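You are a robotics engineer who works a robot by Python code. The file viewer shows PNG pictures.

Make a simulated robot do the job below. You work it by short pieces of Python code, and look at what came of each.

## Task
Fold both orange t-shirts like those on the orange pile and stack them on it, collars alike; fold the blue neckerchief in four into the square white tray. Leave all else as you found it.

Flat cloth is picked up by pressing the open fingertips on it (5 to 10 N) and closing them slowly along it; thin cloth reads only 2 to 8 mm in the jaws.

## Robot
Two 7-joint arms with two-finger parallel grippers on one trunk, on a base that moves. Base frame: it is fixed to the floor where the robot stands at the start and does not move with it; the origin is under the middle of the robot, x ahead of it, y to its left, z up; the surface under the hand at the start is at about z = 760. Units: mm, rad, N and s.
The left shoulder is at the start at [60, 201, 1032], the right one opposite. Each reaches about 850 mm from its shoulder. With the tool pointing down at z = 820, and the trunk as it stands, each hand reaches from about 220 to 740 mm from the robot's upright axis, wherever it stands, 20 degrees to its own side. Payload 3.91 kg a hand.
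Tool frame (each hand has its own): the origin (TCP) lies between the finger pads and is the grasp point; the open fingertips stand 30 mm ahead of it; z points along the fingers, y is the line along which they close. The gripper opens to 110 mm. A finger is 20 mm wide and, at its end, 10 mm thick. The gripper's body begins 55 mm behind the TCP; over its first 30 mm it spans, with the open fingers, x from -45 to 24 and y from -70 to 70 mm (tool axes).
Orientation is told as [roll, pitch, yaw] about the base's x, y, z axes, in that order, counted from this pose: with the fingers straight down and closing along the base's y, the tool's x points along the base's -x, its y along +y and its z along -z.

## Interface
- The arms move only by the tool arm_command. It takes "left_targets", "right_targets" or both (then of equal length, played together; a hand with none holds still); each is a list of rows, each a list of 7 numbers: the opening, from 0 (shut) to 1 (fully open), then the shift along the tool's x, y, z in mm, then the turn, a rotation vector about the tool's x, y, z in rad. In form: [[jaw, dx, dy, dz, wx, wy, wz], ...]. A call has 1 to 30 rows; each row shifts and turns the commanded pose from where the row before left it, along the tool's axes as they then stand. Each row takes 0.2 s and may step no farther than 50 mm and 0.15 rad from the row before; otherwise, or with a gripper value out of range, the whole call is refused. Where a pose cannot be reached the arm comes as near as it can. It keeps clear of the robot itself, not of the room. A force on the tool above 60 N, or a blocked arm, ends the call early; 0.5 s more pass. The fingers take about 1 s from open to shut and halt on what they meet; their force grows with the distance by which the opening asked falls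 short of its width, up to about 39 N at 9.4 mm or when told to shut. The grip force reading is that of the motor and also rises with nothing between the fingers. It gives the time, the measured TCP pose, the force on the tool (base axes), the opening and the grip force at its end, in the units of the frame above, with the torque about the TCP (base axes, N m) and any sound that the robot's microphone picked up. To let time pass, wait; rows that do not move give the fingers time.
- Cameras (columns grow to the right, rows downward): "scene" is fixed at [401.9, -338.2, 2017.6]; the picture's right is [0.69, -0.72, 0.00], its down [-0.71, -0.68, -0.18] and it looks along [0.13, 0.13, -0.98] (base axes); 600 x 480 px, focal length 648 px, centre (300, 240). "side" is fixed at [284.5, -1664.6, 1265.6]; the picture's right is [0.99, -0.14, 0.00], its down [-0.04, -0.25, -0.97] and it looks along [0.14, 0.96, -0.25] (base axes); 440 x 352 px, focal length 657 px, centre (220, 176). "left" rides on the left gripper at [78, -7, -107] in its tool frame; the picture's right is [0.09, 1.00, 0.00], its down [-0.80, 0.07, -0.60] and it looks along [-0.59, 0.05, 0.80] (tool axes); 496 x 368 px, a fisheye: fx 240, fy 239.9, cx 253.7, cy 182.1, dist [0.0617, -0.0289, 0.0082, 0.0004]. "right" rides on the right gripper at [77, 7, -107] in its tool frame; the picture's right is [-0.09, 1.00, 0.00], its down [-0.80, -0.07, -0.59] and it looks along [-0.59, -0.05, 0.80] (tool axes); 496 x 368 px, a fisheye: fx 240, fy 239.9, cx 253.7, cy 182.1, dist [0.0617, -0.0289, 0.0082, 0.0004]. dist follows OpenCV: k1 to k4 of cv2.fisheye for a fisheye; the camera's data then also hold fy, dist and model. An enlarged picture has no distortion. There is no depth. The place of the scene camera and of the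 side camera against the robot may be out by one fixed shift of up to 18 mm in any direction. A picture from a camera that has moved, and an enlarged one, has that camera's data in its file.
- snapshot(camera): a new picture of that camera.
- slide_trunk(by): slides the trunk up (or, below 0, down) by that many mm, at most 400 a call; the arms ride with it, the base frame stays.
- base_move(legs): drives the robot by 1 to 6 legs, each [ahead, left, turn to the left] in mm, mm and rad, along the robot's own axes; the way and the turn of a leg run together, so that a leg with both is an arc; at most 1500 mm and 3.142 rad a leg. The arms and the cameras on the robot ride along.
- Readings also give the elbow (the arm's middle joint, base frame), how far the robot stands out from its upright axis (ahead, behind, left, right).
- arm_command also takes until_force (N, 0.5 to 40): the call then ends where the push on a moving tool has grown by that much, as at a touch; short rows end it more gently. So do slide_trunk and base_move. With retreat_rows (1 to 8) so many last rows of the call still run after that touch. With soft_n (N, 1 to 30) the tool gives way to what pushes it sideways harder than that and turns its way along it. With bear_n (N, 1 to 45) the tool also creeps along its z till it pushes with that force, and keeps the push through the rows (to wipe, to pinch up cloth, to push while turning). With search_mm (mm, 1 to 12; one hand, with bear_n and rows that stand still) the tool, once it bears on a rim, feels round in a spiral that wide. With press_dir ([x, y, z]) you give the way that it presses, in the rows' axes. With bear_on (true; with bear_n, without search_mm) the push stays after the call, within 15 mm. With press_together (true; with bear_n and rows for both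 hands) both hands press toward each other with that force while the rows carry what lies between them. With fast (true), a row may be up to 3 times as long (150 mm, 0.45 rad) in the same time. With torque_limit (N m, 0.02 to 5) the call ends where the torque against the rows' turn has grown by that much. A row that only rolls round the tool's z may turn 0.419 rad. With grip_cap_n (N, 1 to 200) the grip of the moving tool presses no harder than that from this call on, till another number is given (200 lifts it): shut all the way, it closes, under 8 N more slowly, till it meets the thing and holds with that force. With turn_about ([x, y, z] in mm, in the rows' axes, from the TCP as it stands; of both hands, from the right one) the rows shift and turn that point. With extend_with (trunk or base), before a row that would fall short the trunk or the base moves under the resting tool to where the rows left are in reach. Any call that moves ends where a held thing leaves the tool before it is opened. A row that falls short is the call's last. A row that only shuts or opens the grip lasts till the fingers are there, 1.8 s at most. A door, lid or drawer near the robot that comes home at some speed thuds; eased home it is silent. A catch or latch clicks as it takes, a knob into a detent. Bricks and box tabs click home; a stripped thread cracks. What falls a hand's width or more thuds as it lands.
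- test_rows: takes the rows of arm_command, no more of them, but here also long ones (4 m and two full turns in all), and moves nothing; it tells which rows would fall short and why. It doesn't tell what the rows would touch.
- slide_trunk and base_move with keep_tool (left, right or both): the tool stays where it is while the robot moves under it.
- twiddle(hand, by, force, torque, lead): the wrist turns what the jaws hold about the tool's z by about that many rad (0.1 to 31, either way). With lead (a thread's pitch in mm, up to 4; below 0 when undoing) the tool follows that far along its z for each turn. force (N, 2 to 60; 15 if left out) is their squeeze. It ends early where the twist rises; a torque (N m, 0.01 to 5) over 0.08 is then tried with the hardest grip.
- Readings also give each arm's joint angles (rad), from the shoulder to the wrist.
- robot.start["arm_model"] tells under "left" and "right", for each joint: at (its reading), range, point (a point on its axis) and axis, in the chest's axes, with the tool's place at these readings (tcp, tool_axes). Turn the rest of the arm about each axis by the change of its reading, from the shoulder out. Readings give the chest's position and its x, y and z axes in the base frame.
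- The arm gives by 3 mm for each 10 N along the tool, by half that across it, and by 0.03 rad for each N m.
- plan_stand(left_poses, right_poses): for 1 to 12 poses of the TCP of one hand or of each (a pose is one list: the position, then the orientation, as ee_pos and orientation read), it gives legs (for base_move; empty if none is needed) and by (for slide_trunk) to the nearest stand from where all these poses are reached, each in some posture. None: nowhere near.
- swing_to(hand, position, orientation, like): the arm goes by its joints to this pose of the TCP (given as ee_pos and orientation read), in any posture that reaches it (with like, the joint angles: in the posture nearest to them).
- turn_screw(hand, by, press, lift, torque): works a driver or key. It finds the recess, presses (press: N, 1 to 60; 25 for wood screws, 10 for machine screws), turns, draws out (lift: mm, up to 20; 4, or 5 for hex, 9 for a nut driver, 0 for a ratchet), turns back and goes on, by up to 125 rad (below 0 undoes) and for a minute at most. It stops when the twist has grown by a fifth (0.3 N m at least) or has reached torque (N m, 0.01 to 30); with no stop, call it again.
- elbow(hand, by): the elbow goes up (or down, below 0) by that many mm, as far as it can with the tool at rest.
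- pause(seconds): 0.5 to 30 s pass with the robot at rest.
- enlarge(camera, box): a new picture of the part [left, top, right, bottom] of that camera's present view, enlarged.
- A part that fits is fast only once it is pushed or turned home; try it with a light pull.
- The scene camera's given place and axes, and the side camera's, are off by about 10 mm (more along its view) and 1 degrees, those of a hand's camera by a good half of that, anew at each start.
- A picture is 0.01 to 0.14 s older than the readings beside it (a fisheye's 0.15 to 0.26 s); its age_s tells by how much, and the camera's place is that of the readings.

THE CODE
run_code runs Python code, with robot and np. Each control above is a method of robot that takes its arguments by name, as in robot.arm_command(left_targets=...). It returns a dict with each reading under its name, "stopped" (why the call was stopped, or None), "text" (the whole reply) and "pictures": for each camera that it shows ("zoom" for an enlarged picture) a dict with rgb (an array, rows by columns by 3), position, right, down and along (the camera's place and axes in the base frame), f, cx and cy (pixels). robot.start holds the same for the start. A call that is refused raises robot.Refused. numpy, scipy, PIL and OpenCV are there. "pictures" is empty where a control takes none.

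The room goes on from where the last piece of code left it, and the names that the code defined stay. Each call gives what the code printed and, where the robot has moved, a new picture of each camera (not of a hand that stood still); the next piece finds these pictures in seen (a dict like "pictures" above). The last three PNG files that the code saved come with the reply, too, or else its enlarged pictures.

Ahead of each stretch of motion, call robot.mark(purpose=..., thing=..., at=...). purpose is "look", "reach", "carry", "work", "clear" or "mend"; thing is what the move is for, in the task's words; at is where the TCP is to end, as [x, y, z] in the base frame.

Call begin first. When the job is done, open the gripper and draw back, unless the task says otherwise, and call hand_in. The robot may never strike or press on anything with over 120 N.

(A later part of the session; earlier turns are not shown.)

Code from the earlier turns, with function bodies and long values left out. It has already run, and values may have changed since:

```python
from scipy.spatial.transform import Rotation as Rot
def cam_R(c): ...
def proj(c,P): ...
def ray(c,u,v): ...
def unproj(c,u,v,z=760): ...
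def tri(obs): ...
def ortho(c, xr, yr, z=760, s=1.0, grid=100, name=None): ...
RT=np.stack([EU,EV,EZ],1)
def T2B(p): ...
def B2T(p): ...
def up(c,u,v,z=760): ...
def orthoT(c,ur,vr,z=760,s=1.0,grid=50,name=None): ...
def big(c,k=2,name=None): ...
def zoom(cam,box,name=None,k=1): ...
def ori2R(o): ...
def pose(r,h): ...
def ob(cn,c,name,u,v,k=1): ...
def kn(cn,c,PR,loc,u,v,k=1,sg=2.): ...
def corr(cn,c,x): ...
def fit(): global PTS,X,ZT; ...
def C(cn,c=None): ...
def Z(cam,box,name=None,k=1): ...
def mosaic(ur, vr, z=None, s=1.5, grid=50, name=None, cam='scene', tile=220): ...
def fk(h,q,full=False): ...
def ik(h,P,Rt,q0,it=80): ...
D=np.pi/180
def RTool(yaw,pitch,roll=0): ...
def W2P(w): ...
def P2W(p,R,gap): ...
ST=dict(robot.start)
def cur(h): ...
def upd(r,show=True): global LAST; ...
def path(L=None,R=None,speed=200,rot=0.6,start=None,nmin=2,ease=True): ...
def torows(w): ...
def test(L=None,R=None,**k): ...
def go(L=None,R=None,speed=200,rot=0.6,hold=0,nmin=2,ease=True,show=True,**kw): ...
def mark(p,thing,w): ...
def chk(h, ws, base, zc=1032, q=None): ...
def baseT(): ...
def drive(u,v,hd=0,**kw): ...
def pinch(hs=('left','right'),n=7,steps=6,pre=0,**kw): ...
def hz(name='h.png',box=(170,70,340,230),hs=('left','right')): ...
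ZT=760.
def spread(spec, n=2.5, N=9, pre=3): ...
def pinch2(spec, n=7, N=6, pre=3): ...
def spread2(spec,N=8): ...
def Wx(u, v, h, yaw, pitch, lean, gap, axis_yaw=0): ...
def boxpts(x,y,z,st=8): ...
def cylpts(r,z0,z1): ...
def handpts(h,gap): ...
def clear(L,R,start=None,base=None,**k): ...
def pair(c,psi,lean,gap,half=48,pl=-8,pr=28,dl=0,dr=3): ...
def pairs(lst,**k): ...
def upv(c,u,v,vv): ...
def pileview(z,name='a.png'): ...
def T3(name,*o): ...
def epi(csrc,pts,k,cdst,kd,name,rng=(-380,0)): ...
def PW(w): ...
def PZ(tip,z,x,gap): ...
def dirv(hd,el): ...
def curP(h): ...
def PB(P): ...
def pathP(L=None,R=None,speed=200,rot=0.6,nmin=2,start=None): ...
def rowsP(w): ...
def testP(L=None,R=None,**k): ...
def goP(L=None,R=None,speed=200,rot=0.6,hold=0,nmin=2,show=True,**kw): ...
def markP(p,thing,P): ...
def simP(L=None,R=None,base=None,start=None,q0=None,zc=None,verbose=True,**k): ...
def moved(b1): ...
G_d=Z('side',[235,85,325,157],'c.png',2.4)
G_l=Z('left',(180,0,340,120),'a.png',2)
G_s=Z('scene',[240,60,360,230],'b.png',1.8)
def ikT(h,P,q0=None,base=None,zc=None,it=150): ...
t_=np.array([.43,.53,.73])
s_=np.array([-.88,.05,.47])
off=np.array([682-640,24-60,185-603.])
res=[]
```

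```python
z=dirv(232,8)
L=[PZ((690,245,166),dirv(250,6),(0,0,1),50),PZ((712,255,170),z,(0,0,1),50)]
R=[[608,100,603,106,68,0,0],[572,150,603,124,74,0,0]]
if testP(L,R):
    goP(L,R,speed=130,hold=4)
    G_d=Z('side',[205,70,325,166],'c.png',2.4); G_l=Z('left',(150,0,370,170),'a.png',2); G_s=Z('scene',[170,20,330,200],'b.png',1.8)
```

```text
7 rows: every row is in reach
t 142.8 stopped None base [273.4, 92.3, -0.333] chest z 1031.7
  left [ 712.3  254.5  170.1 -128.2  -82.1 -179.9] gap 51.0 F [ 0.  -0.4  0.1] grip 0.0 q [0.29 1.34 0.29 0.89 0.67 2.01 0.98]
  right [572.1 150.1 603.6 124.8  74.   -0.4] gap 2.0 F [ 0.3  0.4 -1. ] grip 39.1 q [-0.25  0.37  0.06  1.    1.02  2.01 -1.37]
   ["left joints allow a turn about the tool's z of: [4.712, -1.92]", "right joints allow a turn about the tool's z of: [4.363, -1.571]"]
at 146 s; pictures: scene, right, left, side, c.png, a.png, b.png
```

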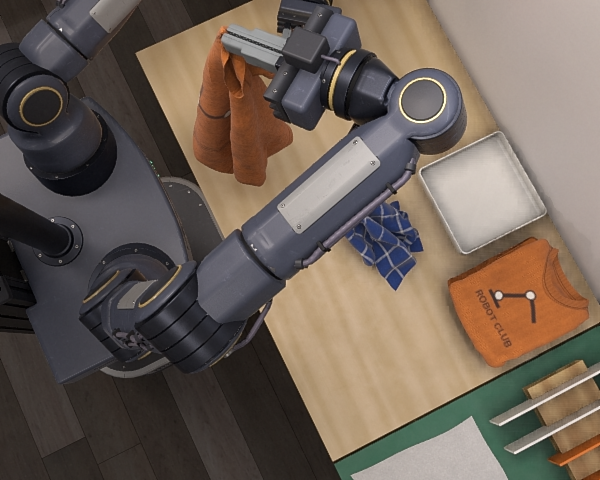

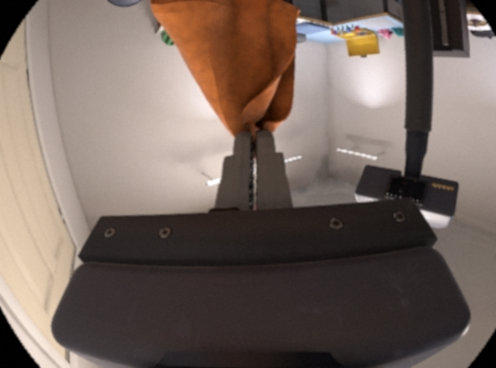

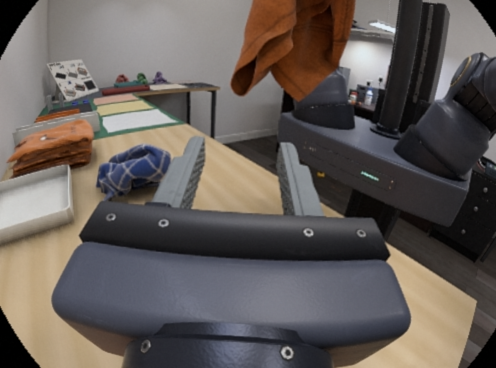

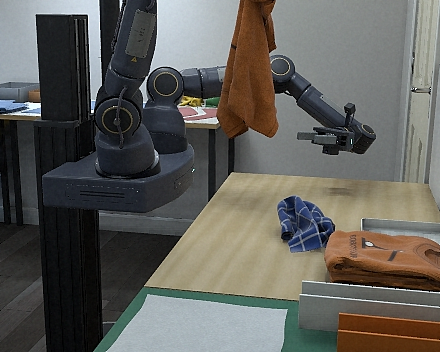

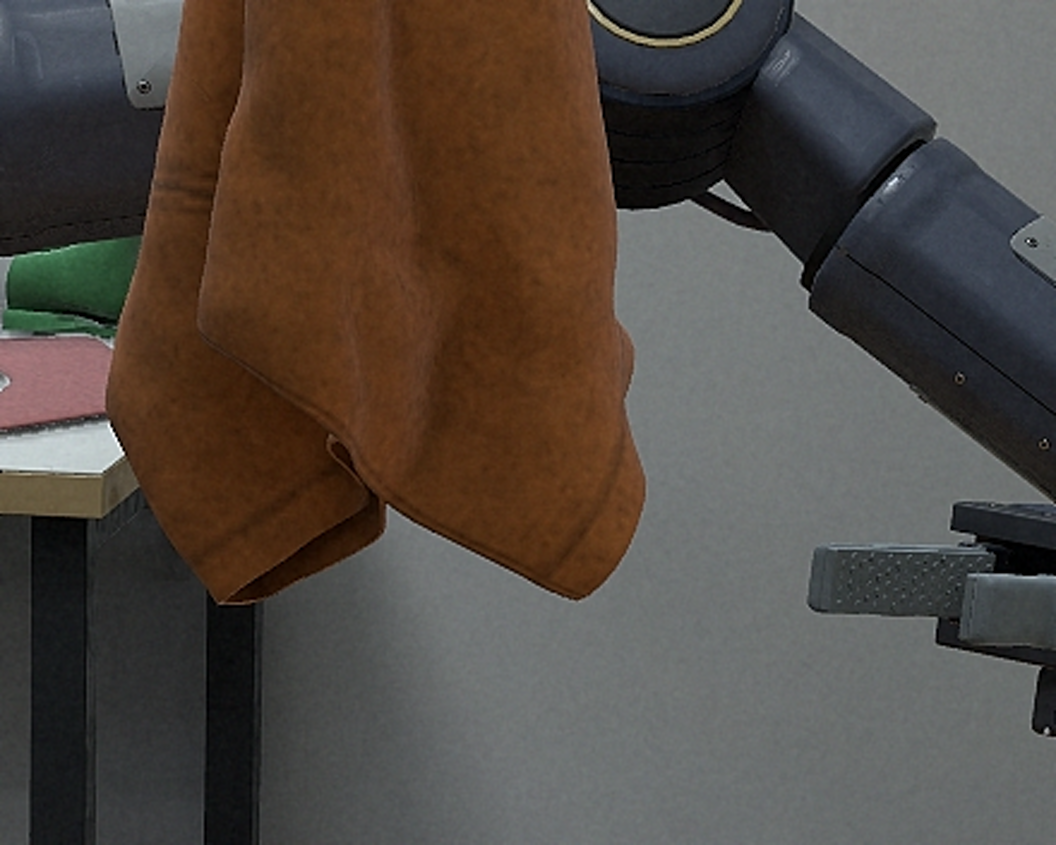

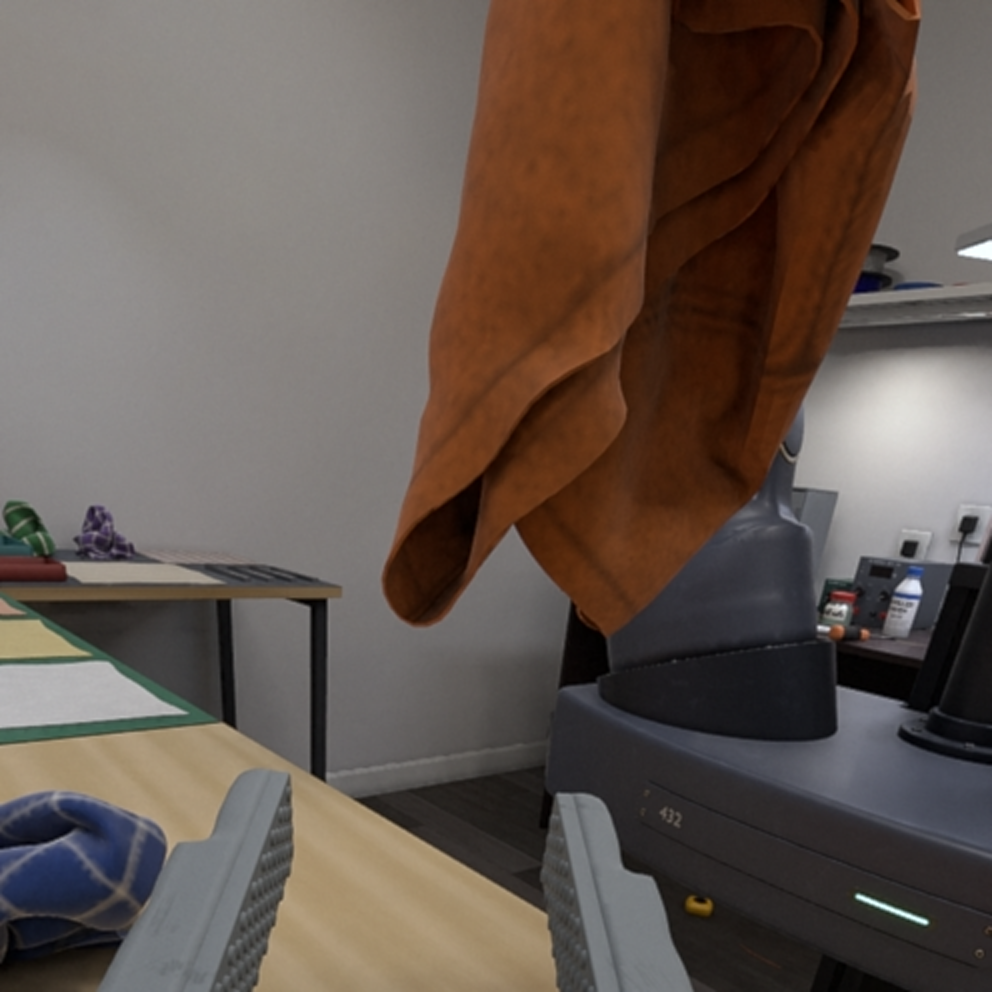

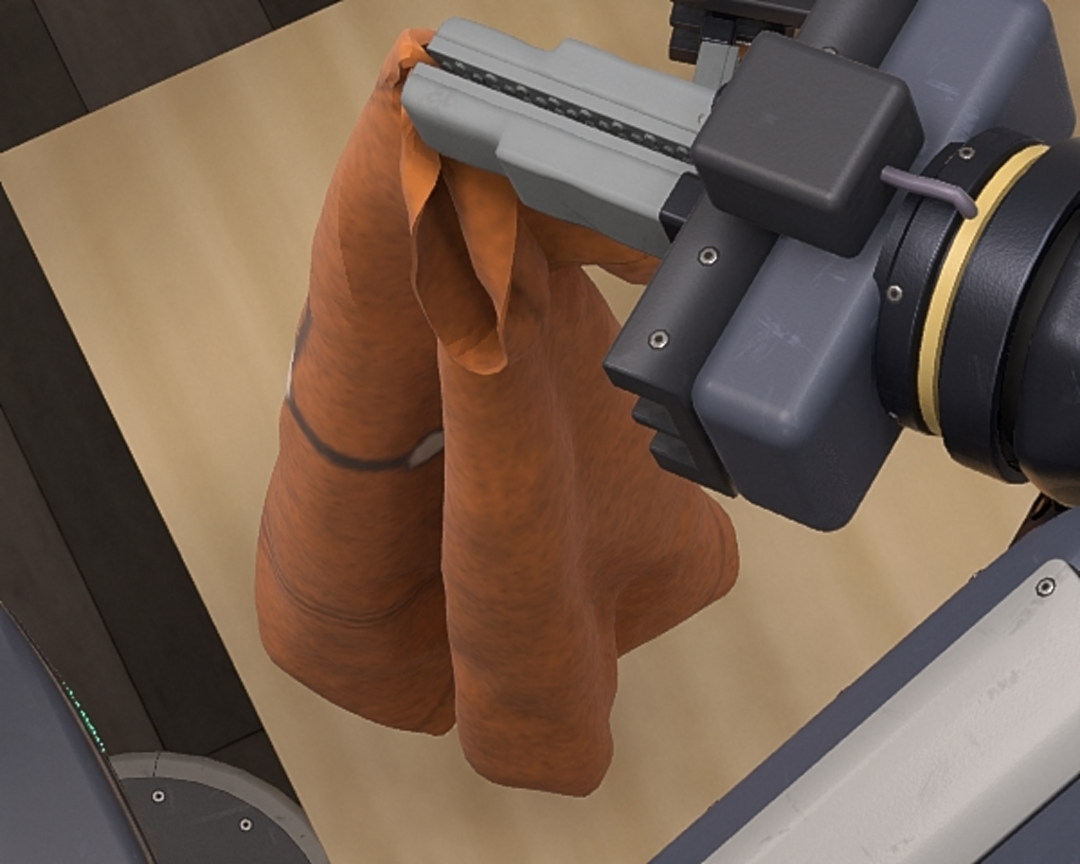

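```python
pc=T3('corner',(G_d,580,600,2.4),(G_l,418,625,2))
T3('hem front',(G_d,645,500,2.4),(G_l,415,490,2))
T3('hem bulge',(G_d,643,490,2.4),(G_l,385,580,2),(G_s,738,560,1.8))
T3('seam',(G_d,385,503,2.4),(G_s,618,658,1.8))
T3('sleeve',(G_d,222,603,2.4),(G_l,608,636,2))
G_l2=Z('left',(215,45,275,105),'a.png',2); G_d2=Z('side',[250,110,290,142],'c.png',2.4)
```

```text
corner [629.3 139.4 185.4] [0.1 0.1]
hem front [644.3 150.8 219.7] [7. 7.]
hem bulge [644.4 141.1 208. ] [9.3 8.  3.3]
seam [581.9 122.1 215. ] [6.5 6.5]
sleeve [526.9 136.7 179. ] [1.2 1.2]
at 146 s; pictures: a.png, c.png
```

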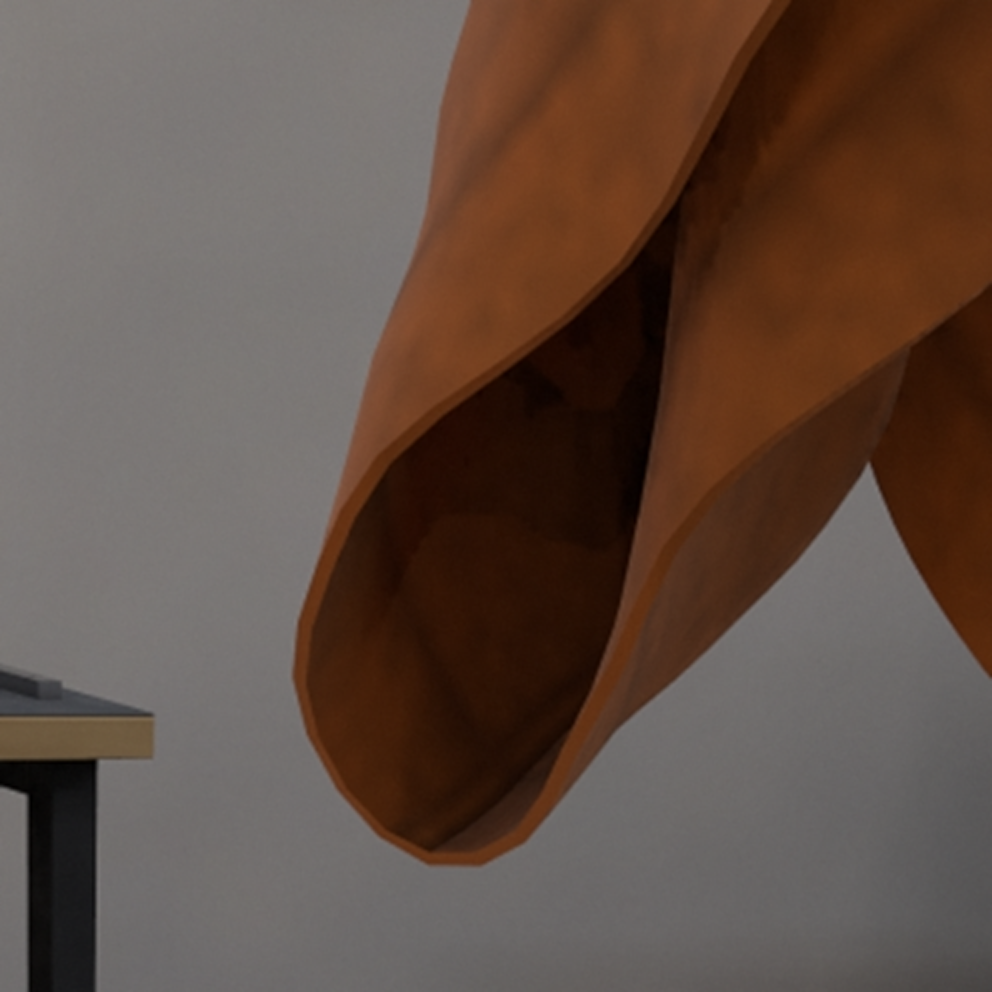

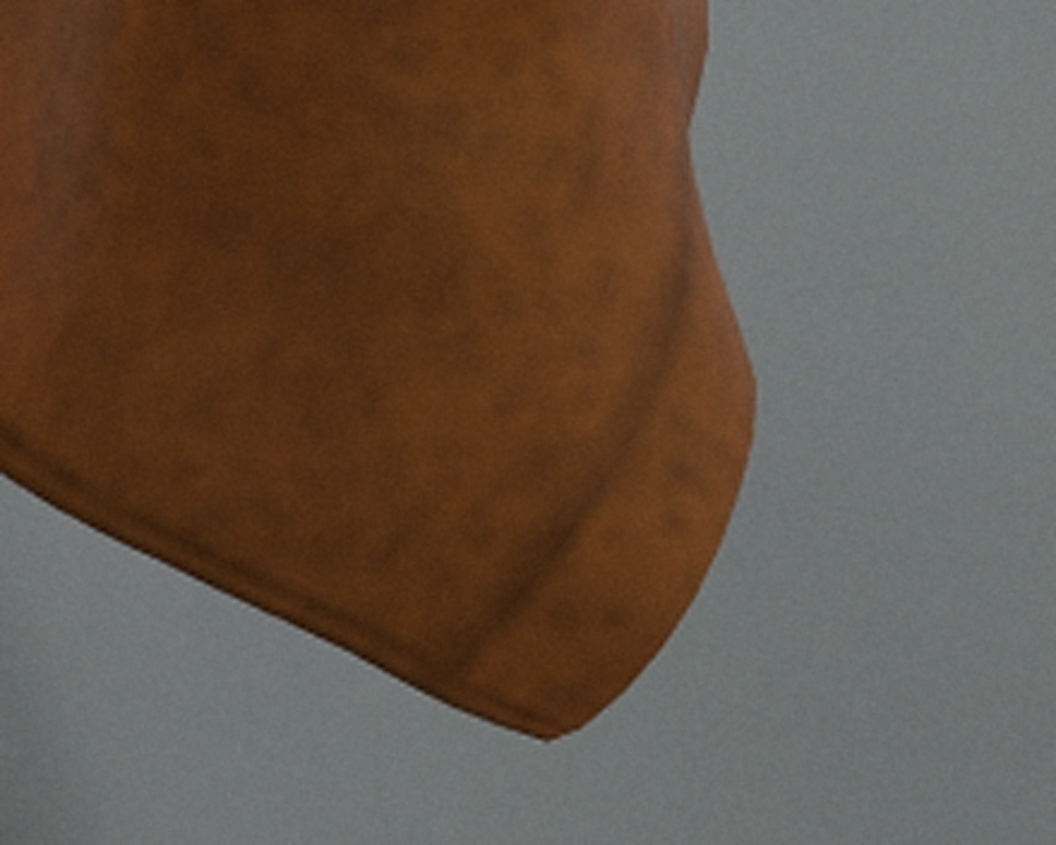

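```python
tp=np.array([617,136,203.]); z=dirv(222,10); xx=np.array([0.12,0.3,0.95])
L=[PZ(tp-65*z+[0,6,0],dirv(228,9),xx,50),PZ(tp,z,xx,50)]
if testP(L):
    markP('reach','crumpled orange t-shirt: hem corner',L[-1])
    goP(L,speed=110)
    zoom('left',(170,50,340,210),'a.png',2); zoom('side',[235,100,305,156],'c.png',2.4)
```

```text
5 rows: every row is in reach
t 148.0 stopped None base [273.4, 92.3, -0.333] chest z 1031.7
  left [ 616.2  135.3  203.9  -97.8  -77.1 -140.6] gap 51.0 F [ 0.1 -0.3  0.3] grip 0.0 q [0.12 1.26 0.38 1.29 0.67 1.75 0.78]
  right [571.5 149.9 603.  124.8  74.   -0.5] gap 2.0 F [ 0.5 -0.2 -0.9] grip 39.2 q [-0.25  0.37  0.06  1.    1.02  2.01 -1.38]
   ["left joints allow a turn about the tool's z of: [4.712, -2.443]"]
at 148 s; pictures: scene, left, side, a.png, c.png
```

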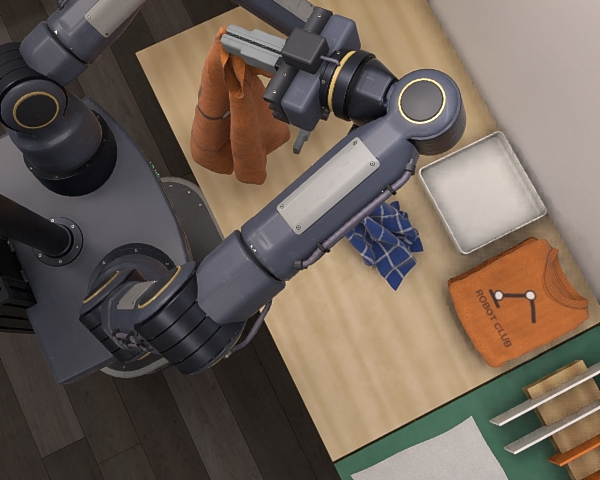

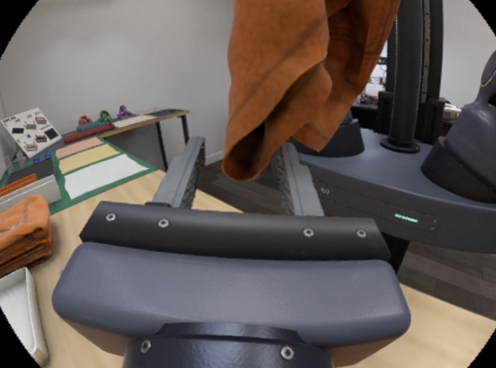

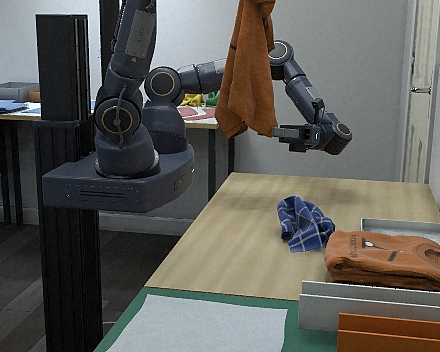

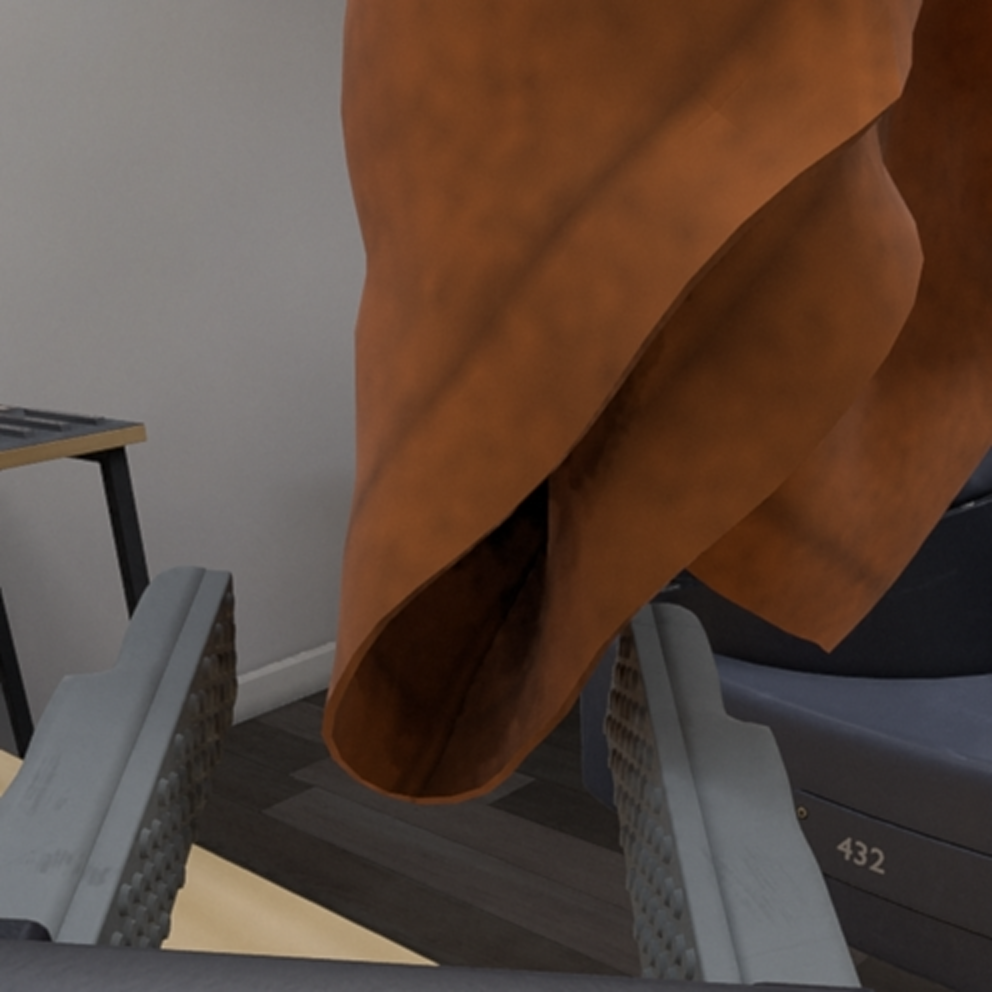

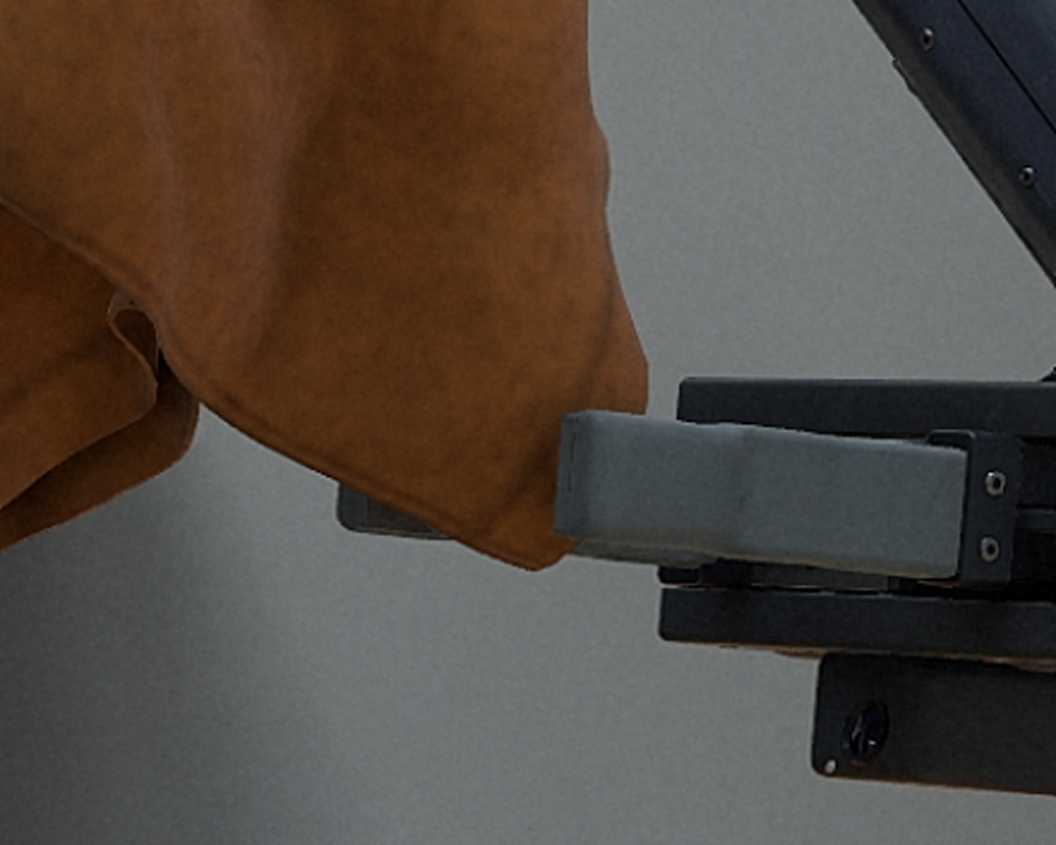

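```python
xx=np.array([0.0,0.42,0.9])
markP('work','crumpled orange t-shirt: grip hem corner',PZ(tp+5*z,z,xx,0))
goP([PZ(tp+5*z+[0,0,-1],z,xx,30),PZ(tp+5*z+[0,0,-1],z,xx,0)],speed=30,nmin=5,hold=4)
zoom('left',(170,50,340,210),'a.png',2); zoom('side',[235,100,305,156],'c.png',2.4);
```

```text
t 154.9 stopped None base [273.4, 92.3, -0.333] chest z 1031.7
  left [ 614.3  132.9  202.8  -76.2  -69.1 -119.9] gap 3.1 F [-0.1 -0.3  0.3] grip 8.7 q [0.14 1.27 0.43 1.29 0.64 1.73 0.62]
  right [571.5 150.  603.  124.8  74.   -0.5] gap 2.0 F [ 0.5 -0.2 -0.9] grip 38.9 q [-0.25  0.37  0.06  1.    1.02  2.01 -1.38]
   ["left joints allow a turn about the tool's z of: [4.538, -2.618]"]
at 155 s; pictures: scene, left, side, a.png, c.png
```

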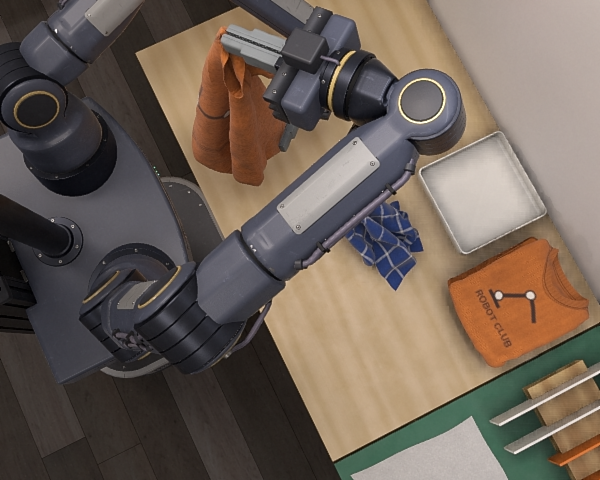

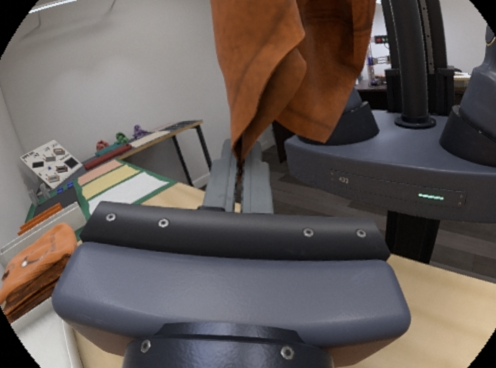

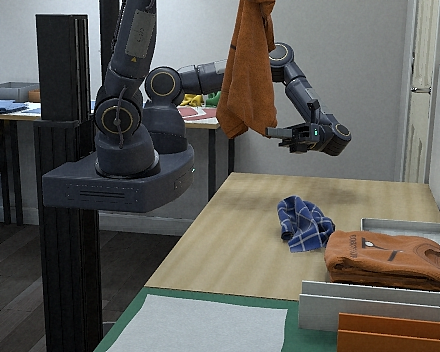

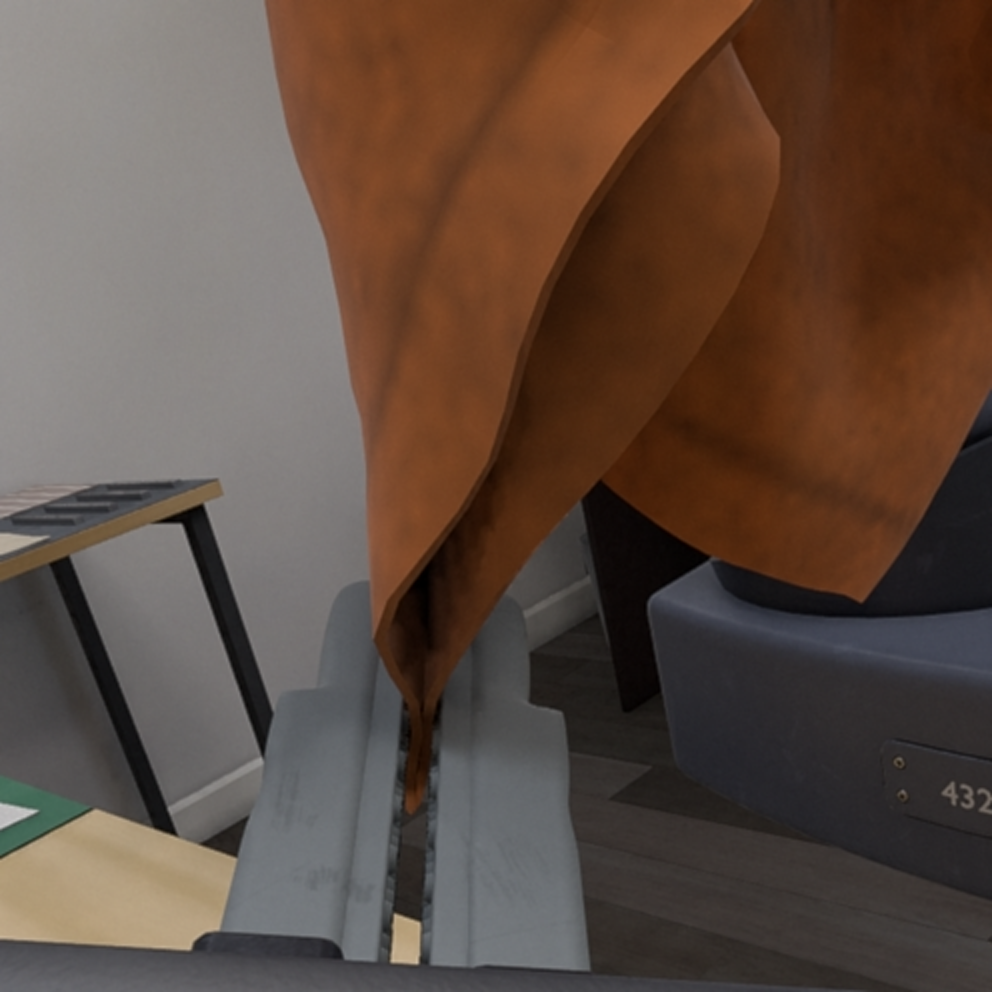

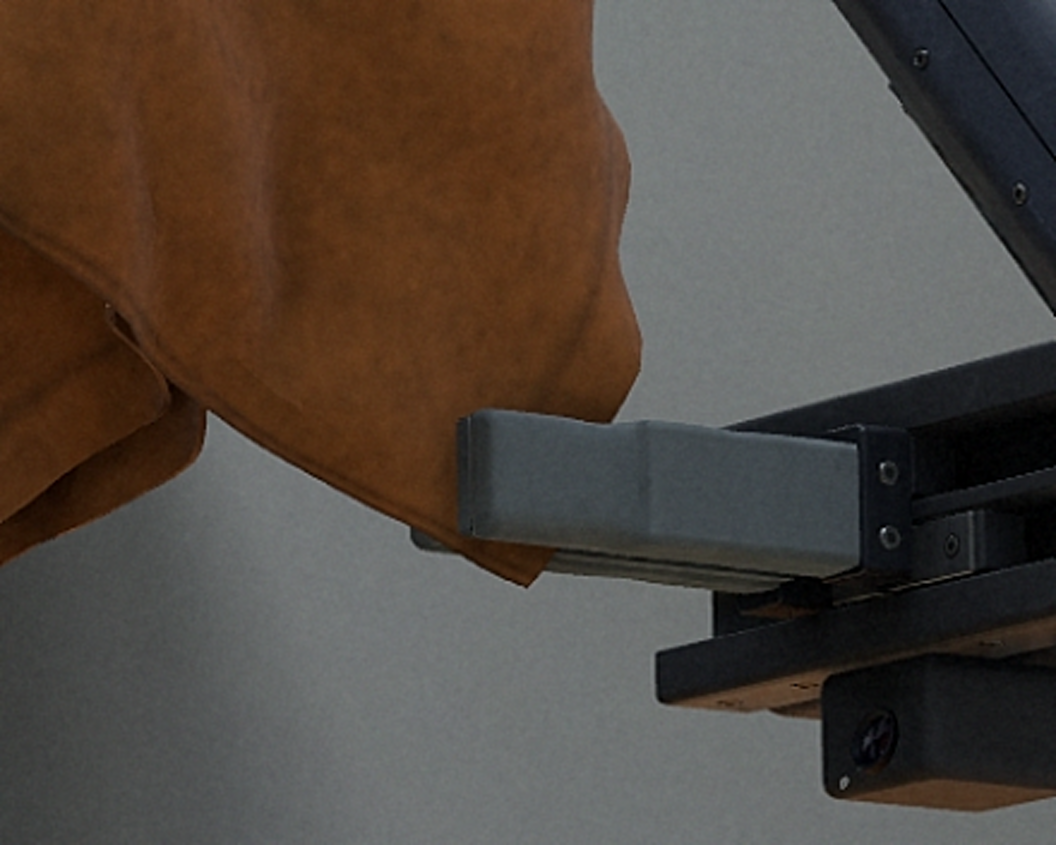

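```python
_rowsP=rowsP
def rowsP(w):
    r=_rowsP(w)
    for x in r:
        if x[0]<1e-4: x[0]=0
    return r
L=[[690,200,225,48,-55,-8,0],[755,240,320,42,-5,0,0],[770,240,450,36,35,0,0],[760,230,565,30,60,0,0]]
R=[[555,85,570,100,70,0,0],[540,20,490,72,62,0,0],[555,10,390,48,60,0,0],[600,70,300,35,66,0,0]]
q,o=simP(L,R); P=pathP(L,R); print([int(np.linalg.norm(a[0]-b[0])) for a,b in zip(P['left'],P['right'])]); print(o[:,:2].T.round())
testP(L,R)
```

```text
hands 170 arms 238 errL 0 errR 0 low 106 maxu 861 qL [-1.03  0.53 -0.22  1.03 -1.13  1.5   1.2 ] qR [-0.14 -0.32 -0.03  2.56  1.76  0.27 -2.31]
[402, 402, 401, 399, 397, 394, 392, 389, 388, 385, 382, 378, 374, 370, 364, 357, 348, 337, 328, 321, 317, 317, 321, 323, 326, 338, 348]
[[333. 335. 335. 326. 317. 307. 297. 287. 279. 271. 263. 255. 248. 240. 230. 218. 204. 190. 179. 172. 170. 173. 181. 188. 185. 193. 201.]
 [308. 308. 308. 308. 308. 308. 308. 308. 308. 308. 308. 303. 295. 287. 279. 269. 258. 248. 241. 238. 239. 244. 242. 241. 245. 249. 248.]]
26 rows: every row is in reach
at 155 s; pictures: scene, side
```

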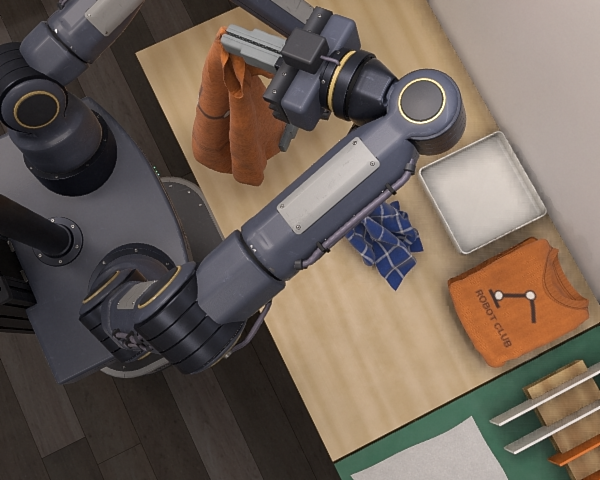

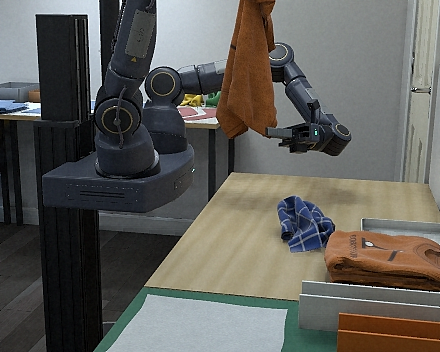

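```python
L=[[690,200,225,48,-55,-8,0],[760,240,320,42,-5,0,0],[790,245,450,36,35,0,0],[790,240,565,30,60,0,0]]
R=[[558,88,570,100,70,0,0],[555,25,490,72,62,0,0],[590,25,385,48,60,0,0],[670,110,290,35,66,0,0]]
if testP(L,R):
    markP('work','crumpled orange t-shirt: hang it from the hem corner',L[-1])
    goP(L,R,speed=200,rot=0.7)
    zoom('side',[200,0,400,230],'c.png',2.4)
```

```text
26 rows: every row is in reach
t 160.7 stopped None base [273.4, 92.3, -0.333] chest z 1031.7
  left [788.4 240.4 565.4  30.4  60.   -0.5] gap 3.1 F [ 0.3  0.  -0.8] grip 8.6 q [-1.    0.57 -0.28  0.95 -1.08  1.45  1.15]
  right [668.6 110.  289.4  35.   65.9  -0.1] gap 2.0 F [ 0.2  0.3 -0.1] grip 39.6 q [-0.26  0.01 -0.03  2.41  2.49  0.3  -2.98]
   ["left joints allow a turn about the tool's z of: [4.189, -1.92]", "right joints allow a turn about the tool's z of: [5.934, 0.0]"]
at 162 s; pictures: scene, right, left, side, c.png
```

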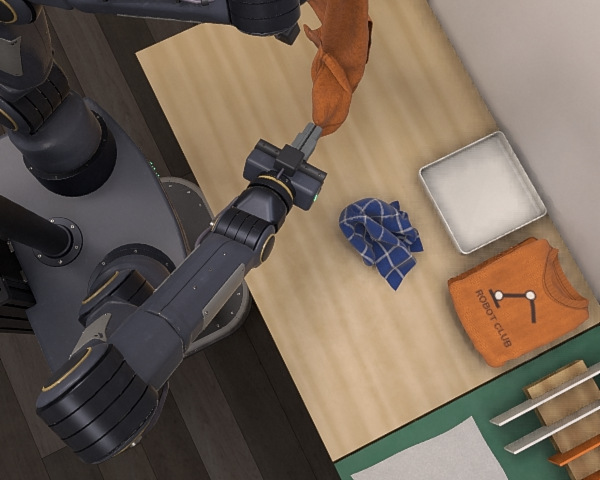

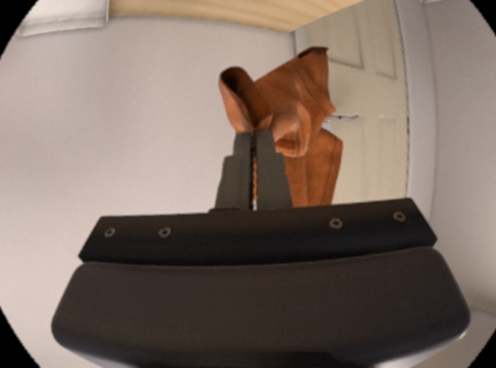

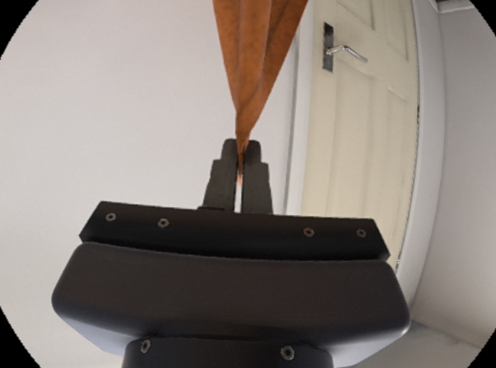

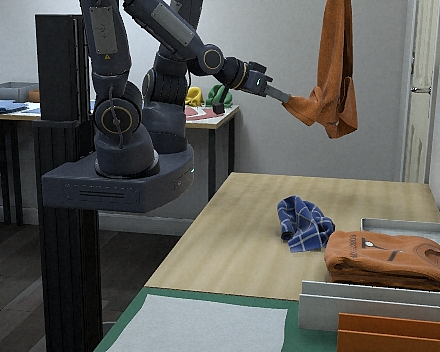

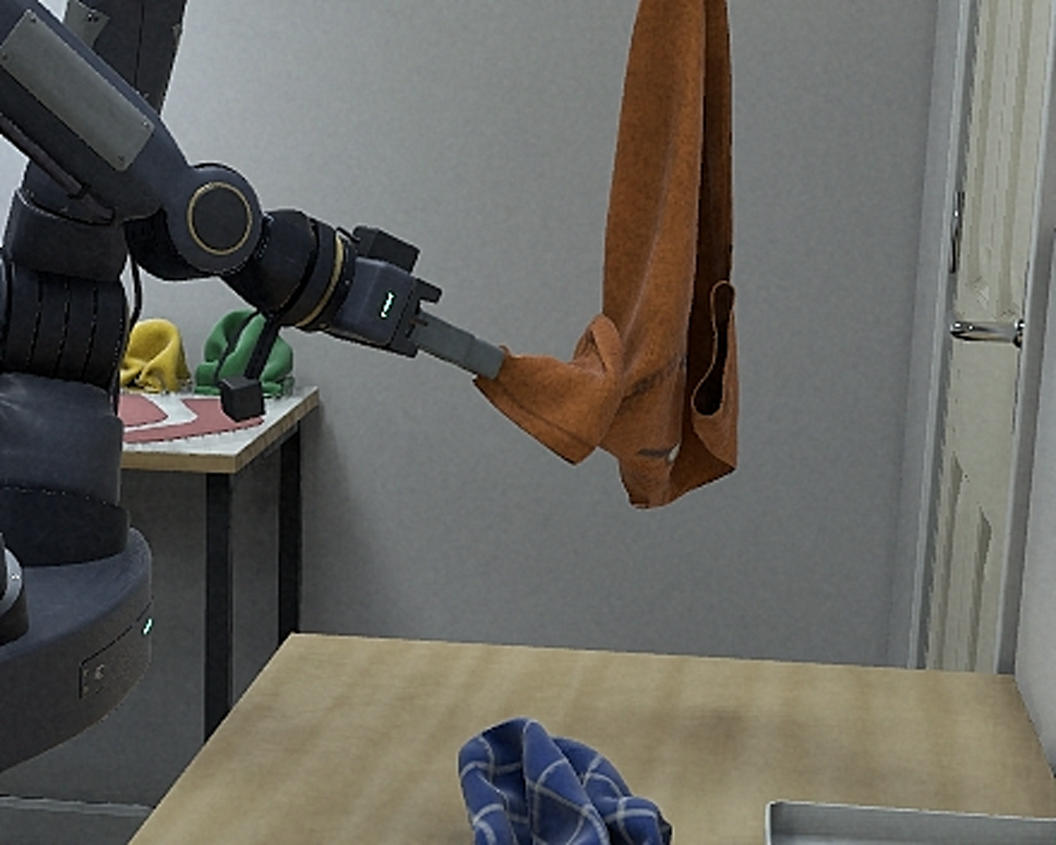

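```python
markP('clear','crumpled orange t-shirt: sleeve',[665,108,280,35,70,0,50])
goP(R=[[676,115,280,35,66,0,20],[665,108,278,35,70,0,50]],speed=60,hold=5)
G_d=Z('side',[290,20,400,190],'c.png',2.4); G_r=Z('right',(170,0,390,220),'a.png',2); G_s=Z('scene',[280,0,400,130],'b.png',1.8)
```

```text
t 165.2 stopped None base [273.4, 92.3, -0.333] chest z 1032.2
  left [788.3 240.5 565.4  30.4  60.   -0.5] gap 3.1 F [ 0.3  0.  -0.7] grip 7.6 q [-1.    0.57 -0.28  0.96 -1.08  1.45  1.15]
  right [665.4 108.2 278.7  34.3  70.    0.8] gap 50.0 F [0.  0.2 0.4] grip 0.1 q [-0.74  0.07 -0.6   2.47  2.48  0.51 -3.01]
   ["right joints allow a turn about the tool's z of: [6.109, 0.0]"]
at 169 s; pictures: scene, right, side, c.png, a.png, b.png
```

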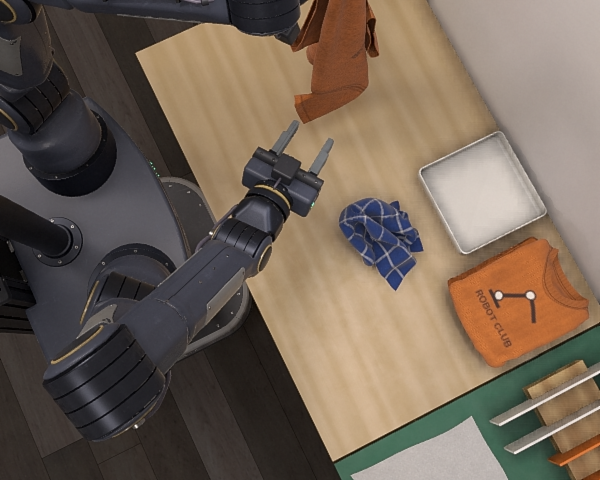

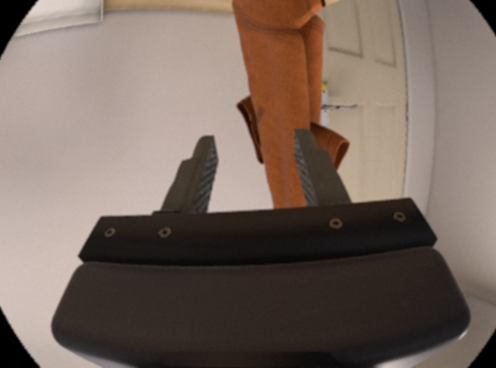

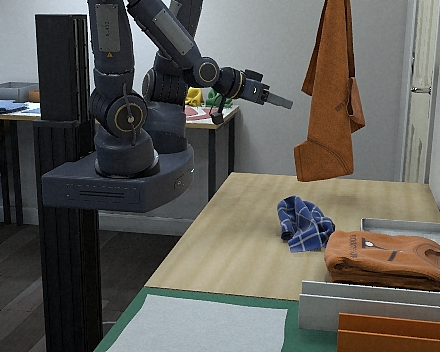

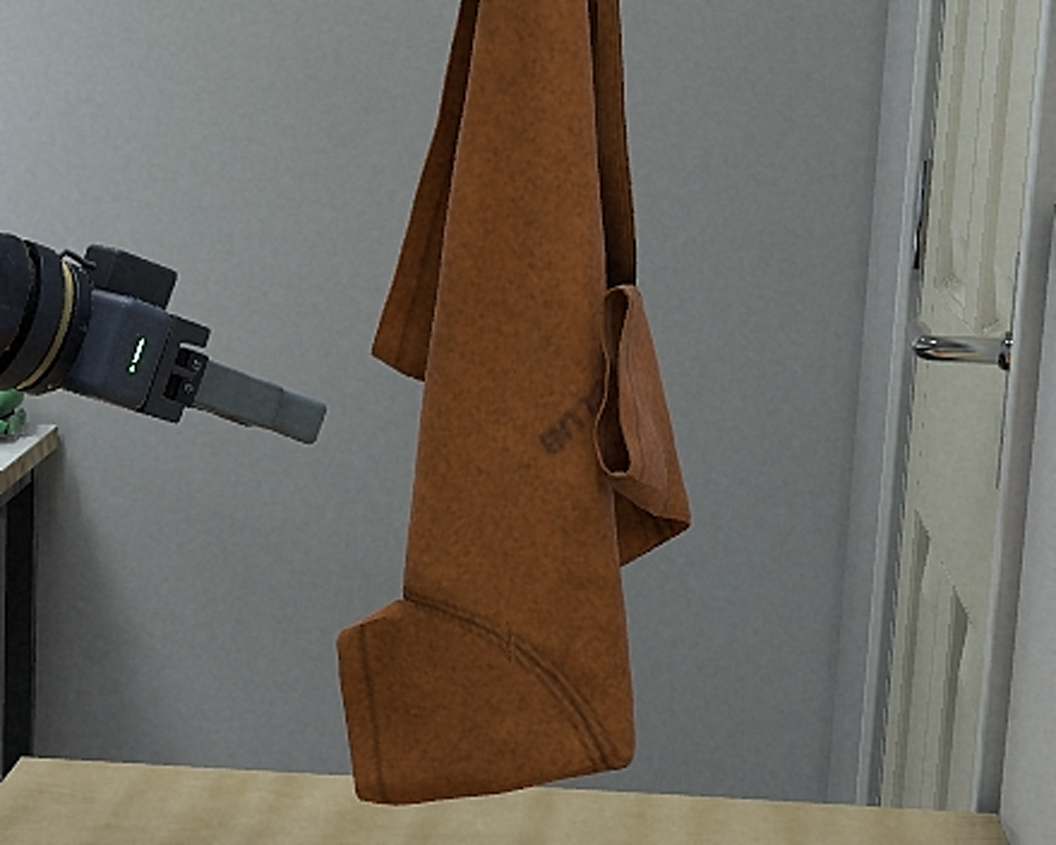

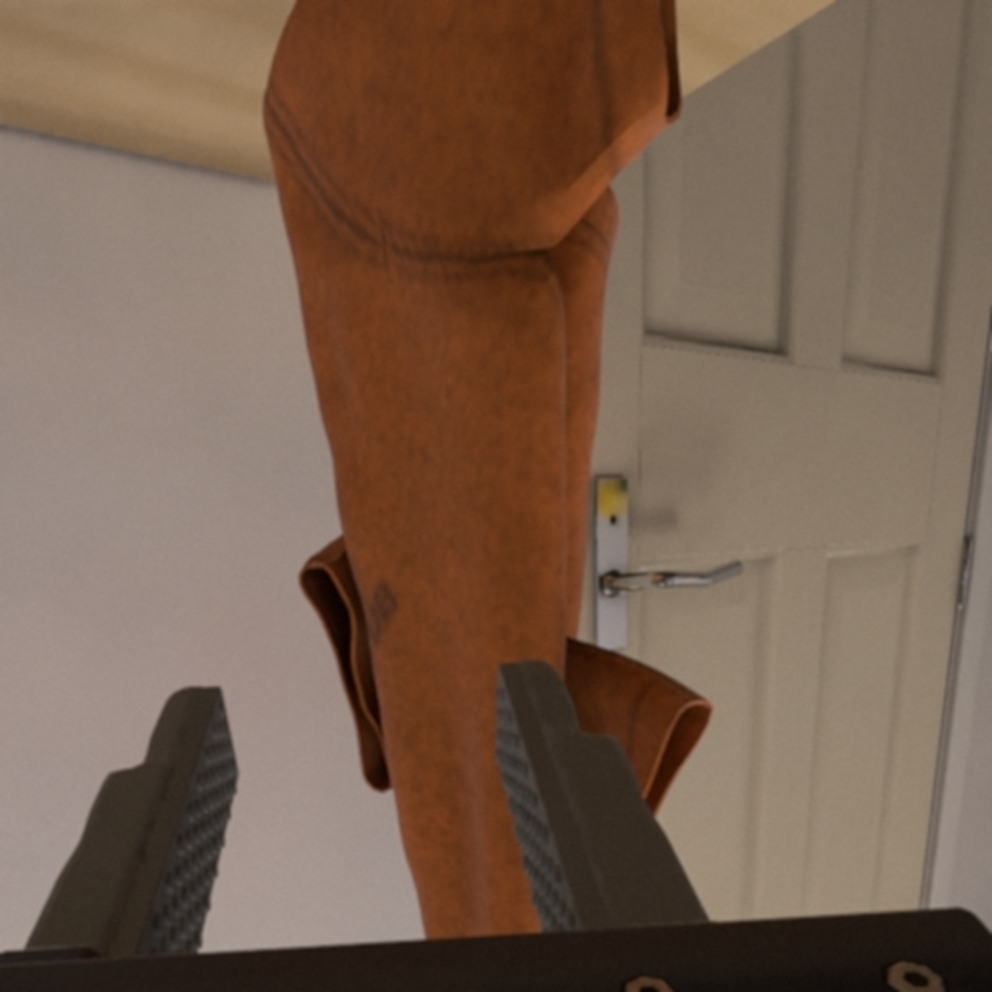

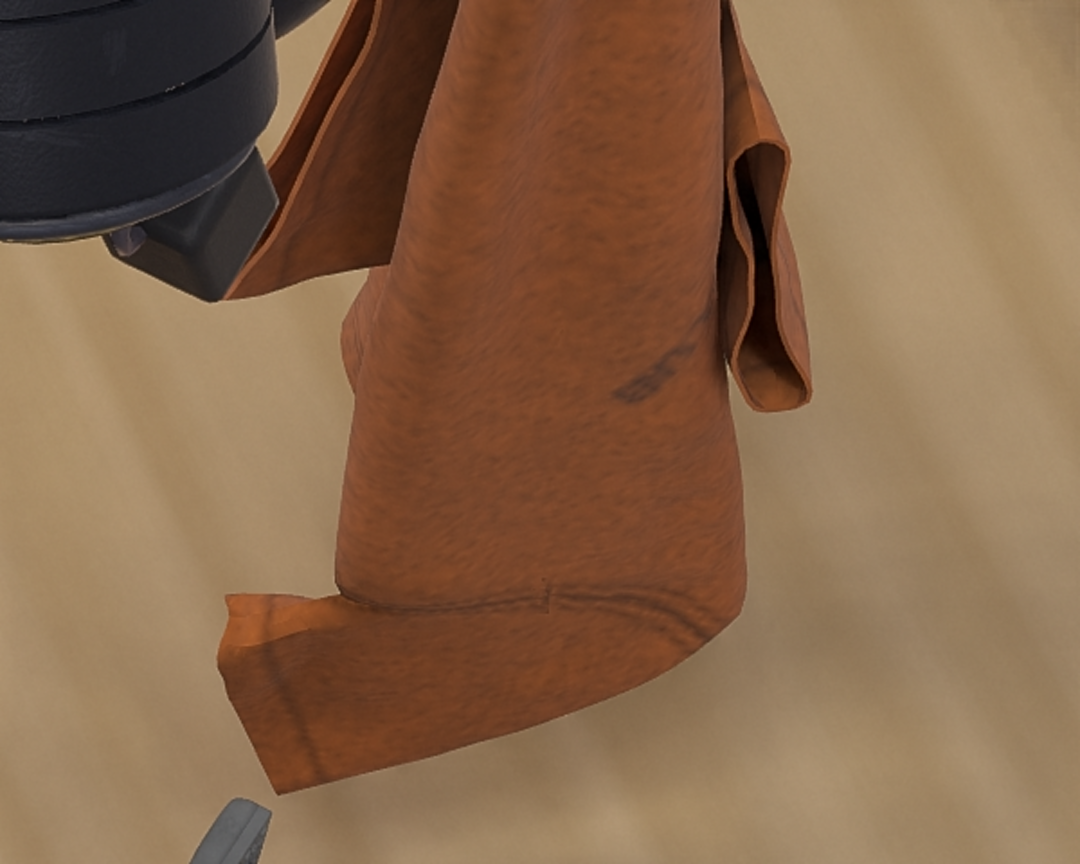

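```python
pc=T3('corner',(G_d,373,353,2.4),(G_r,707,706,2),(G_s,218,298,1.8))
print(np.linalg.norm(pc-curP('left')[0]))
G_d=Z('side',[290,60,340,130],'c.png',2.4); G_r2=Z('right',(300,115,370,185),'a.png',2)
G_d0=Z('side',[290,20,400,190])
epi(G_d0,[(425,378),(465,20)],2.4,G_s,1.8,'b.png',rng=(200,380))
```

```text
corner [694.4 249.2 294.1] [2.3 5.1 3.4]
287.22744761160146
at 171 s; pictures: c.png, a.png, b.png
```

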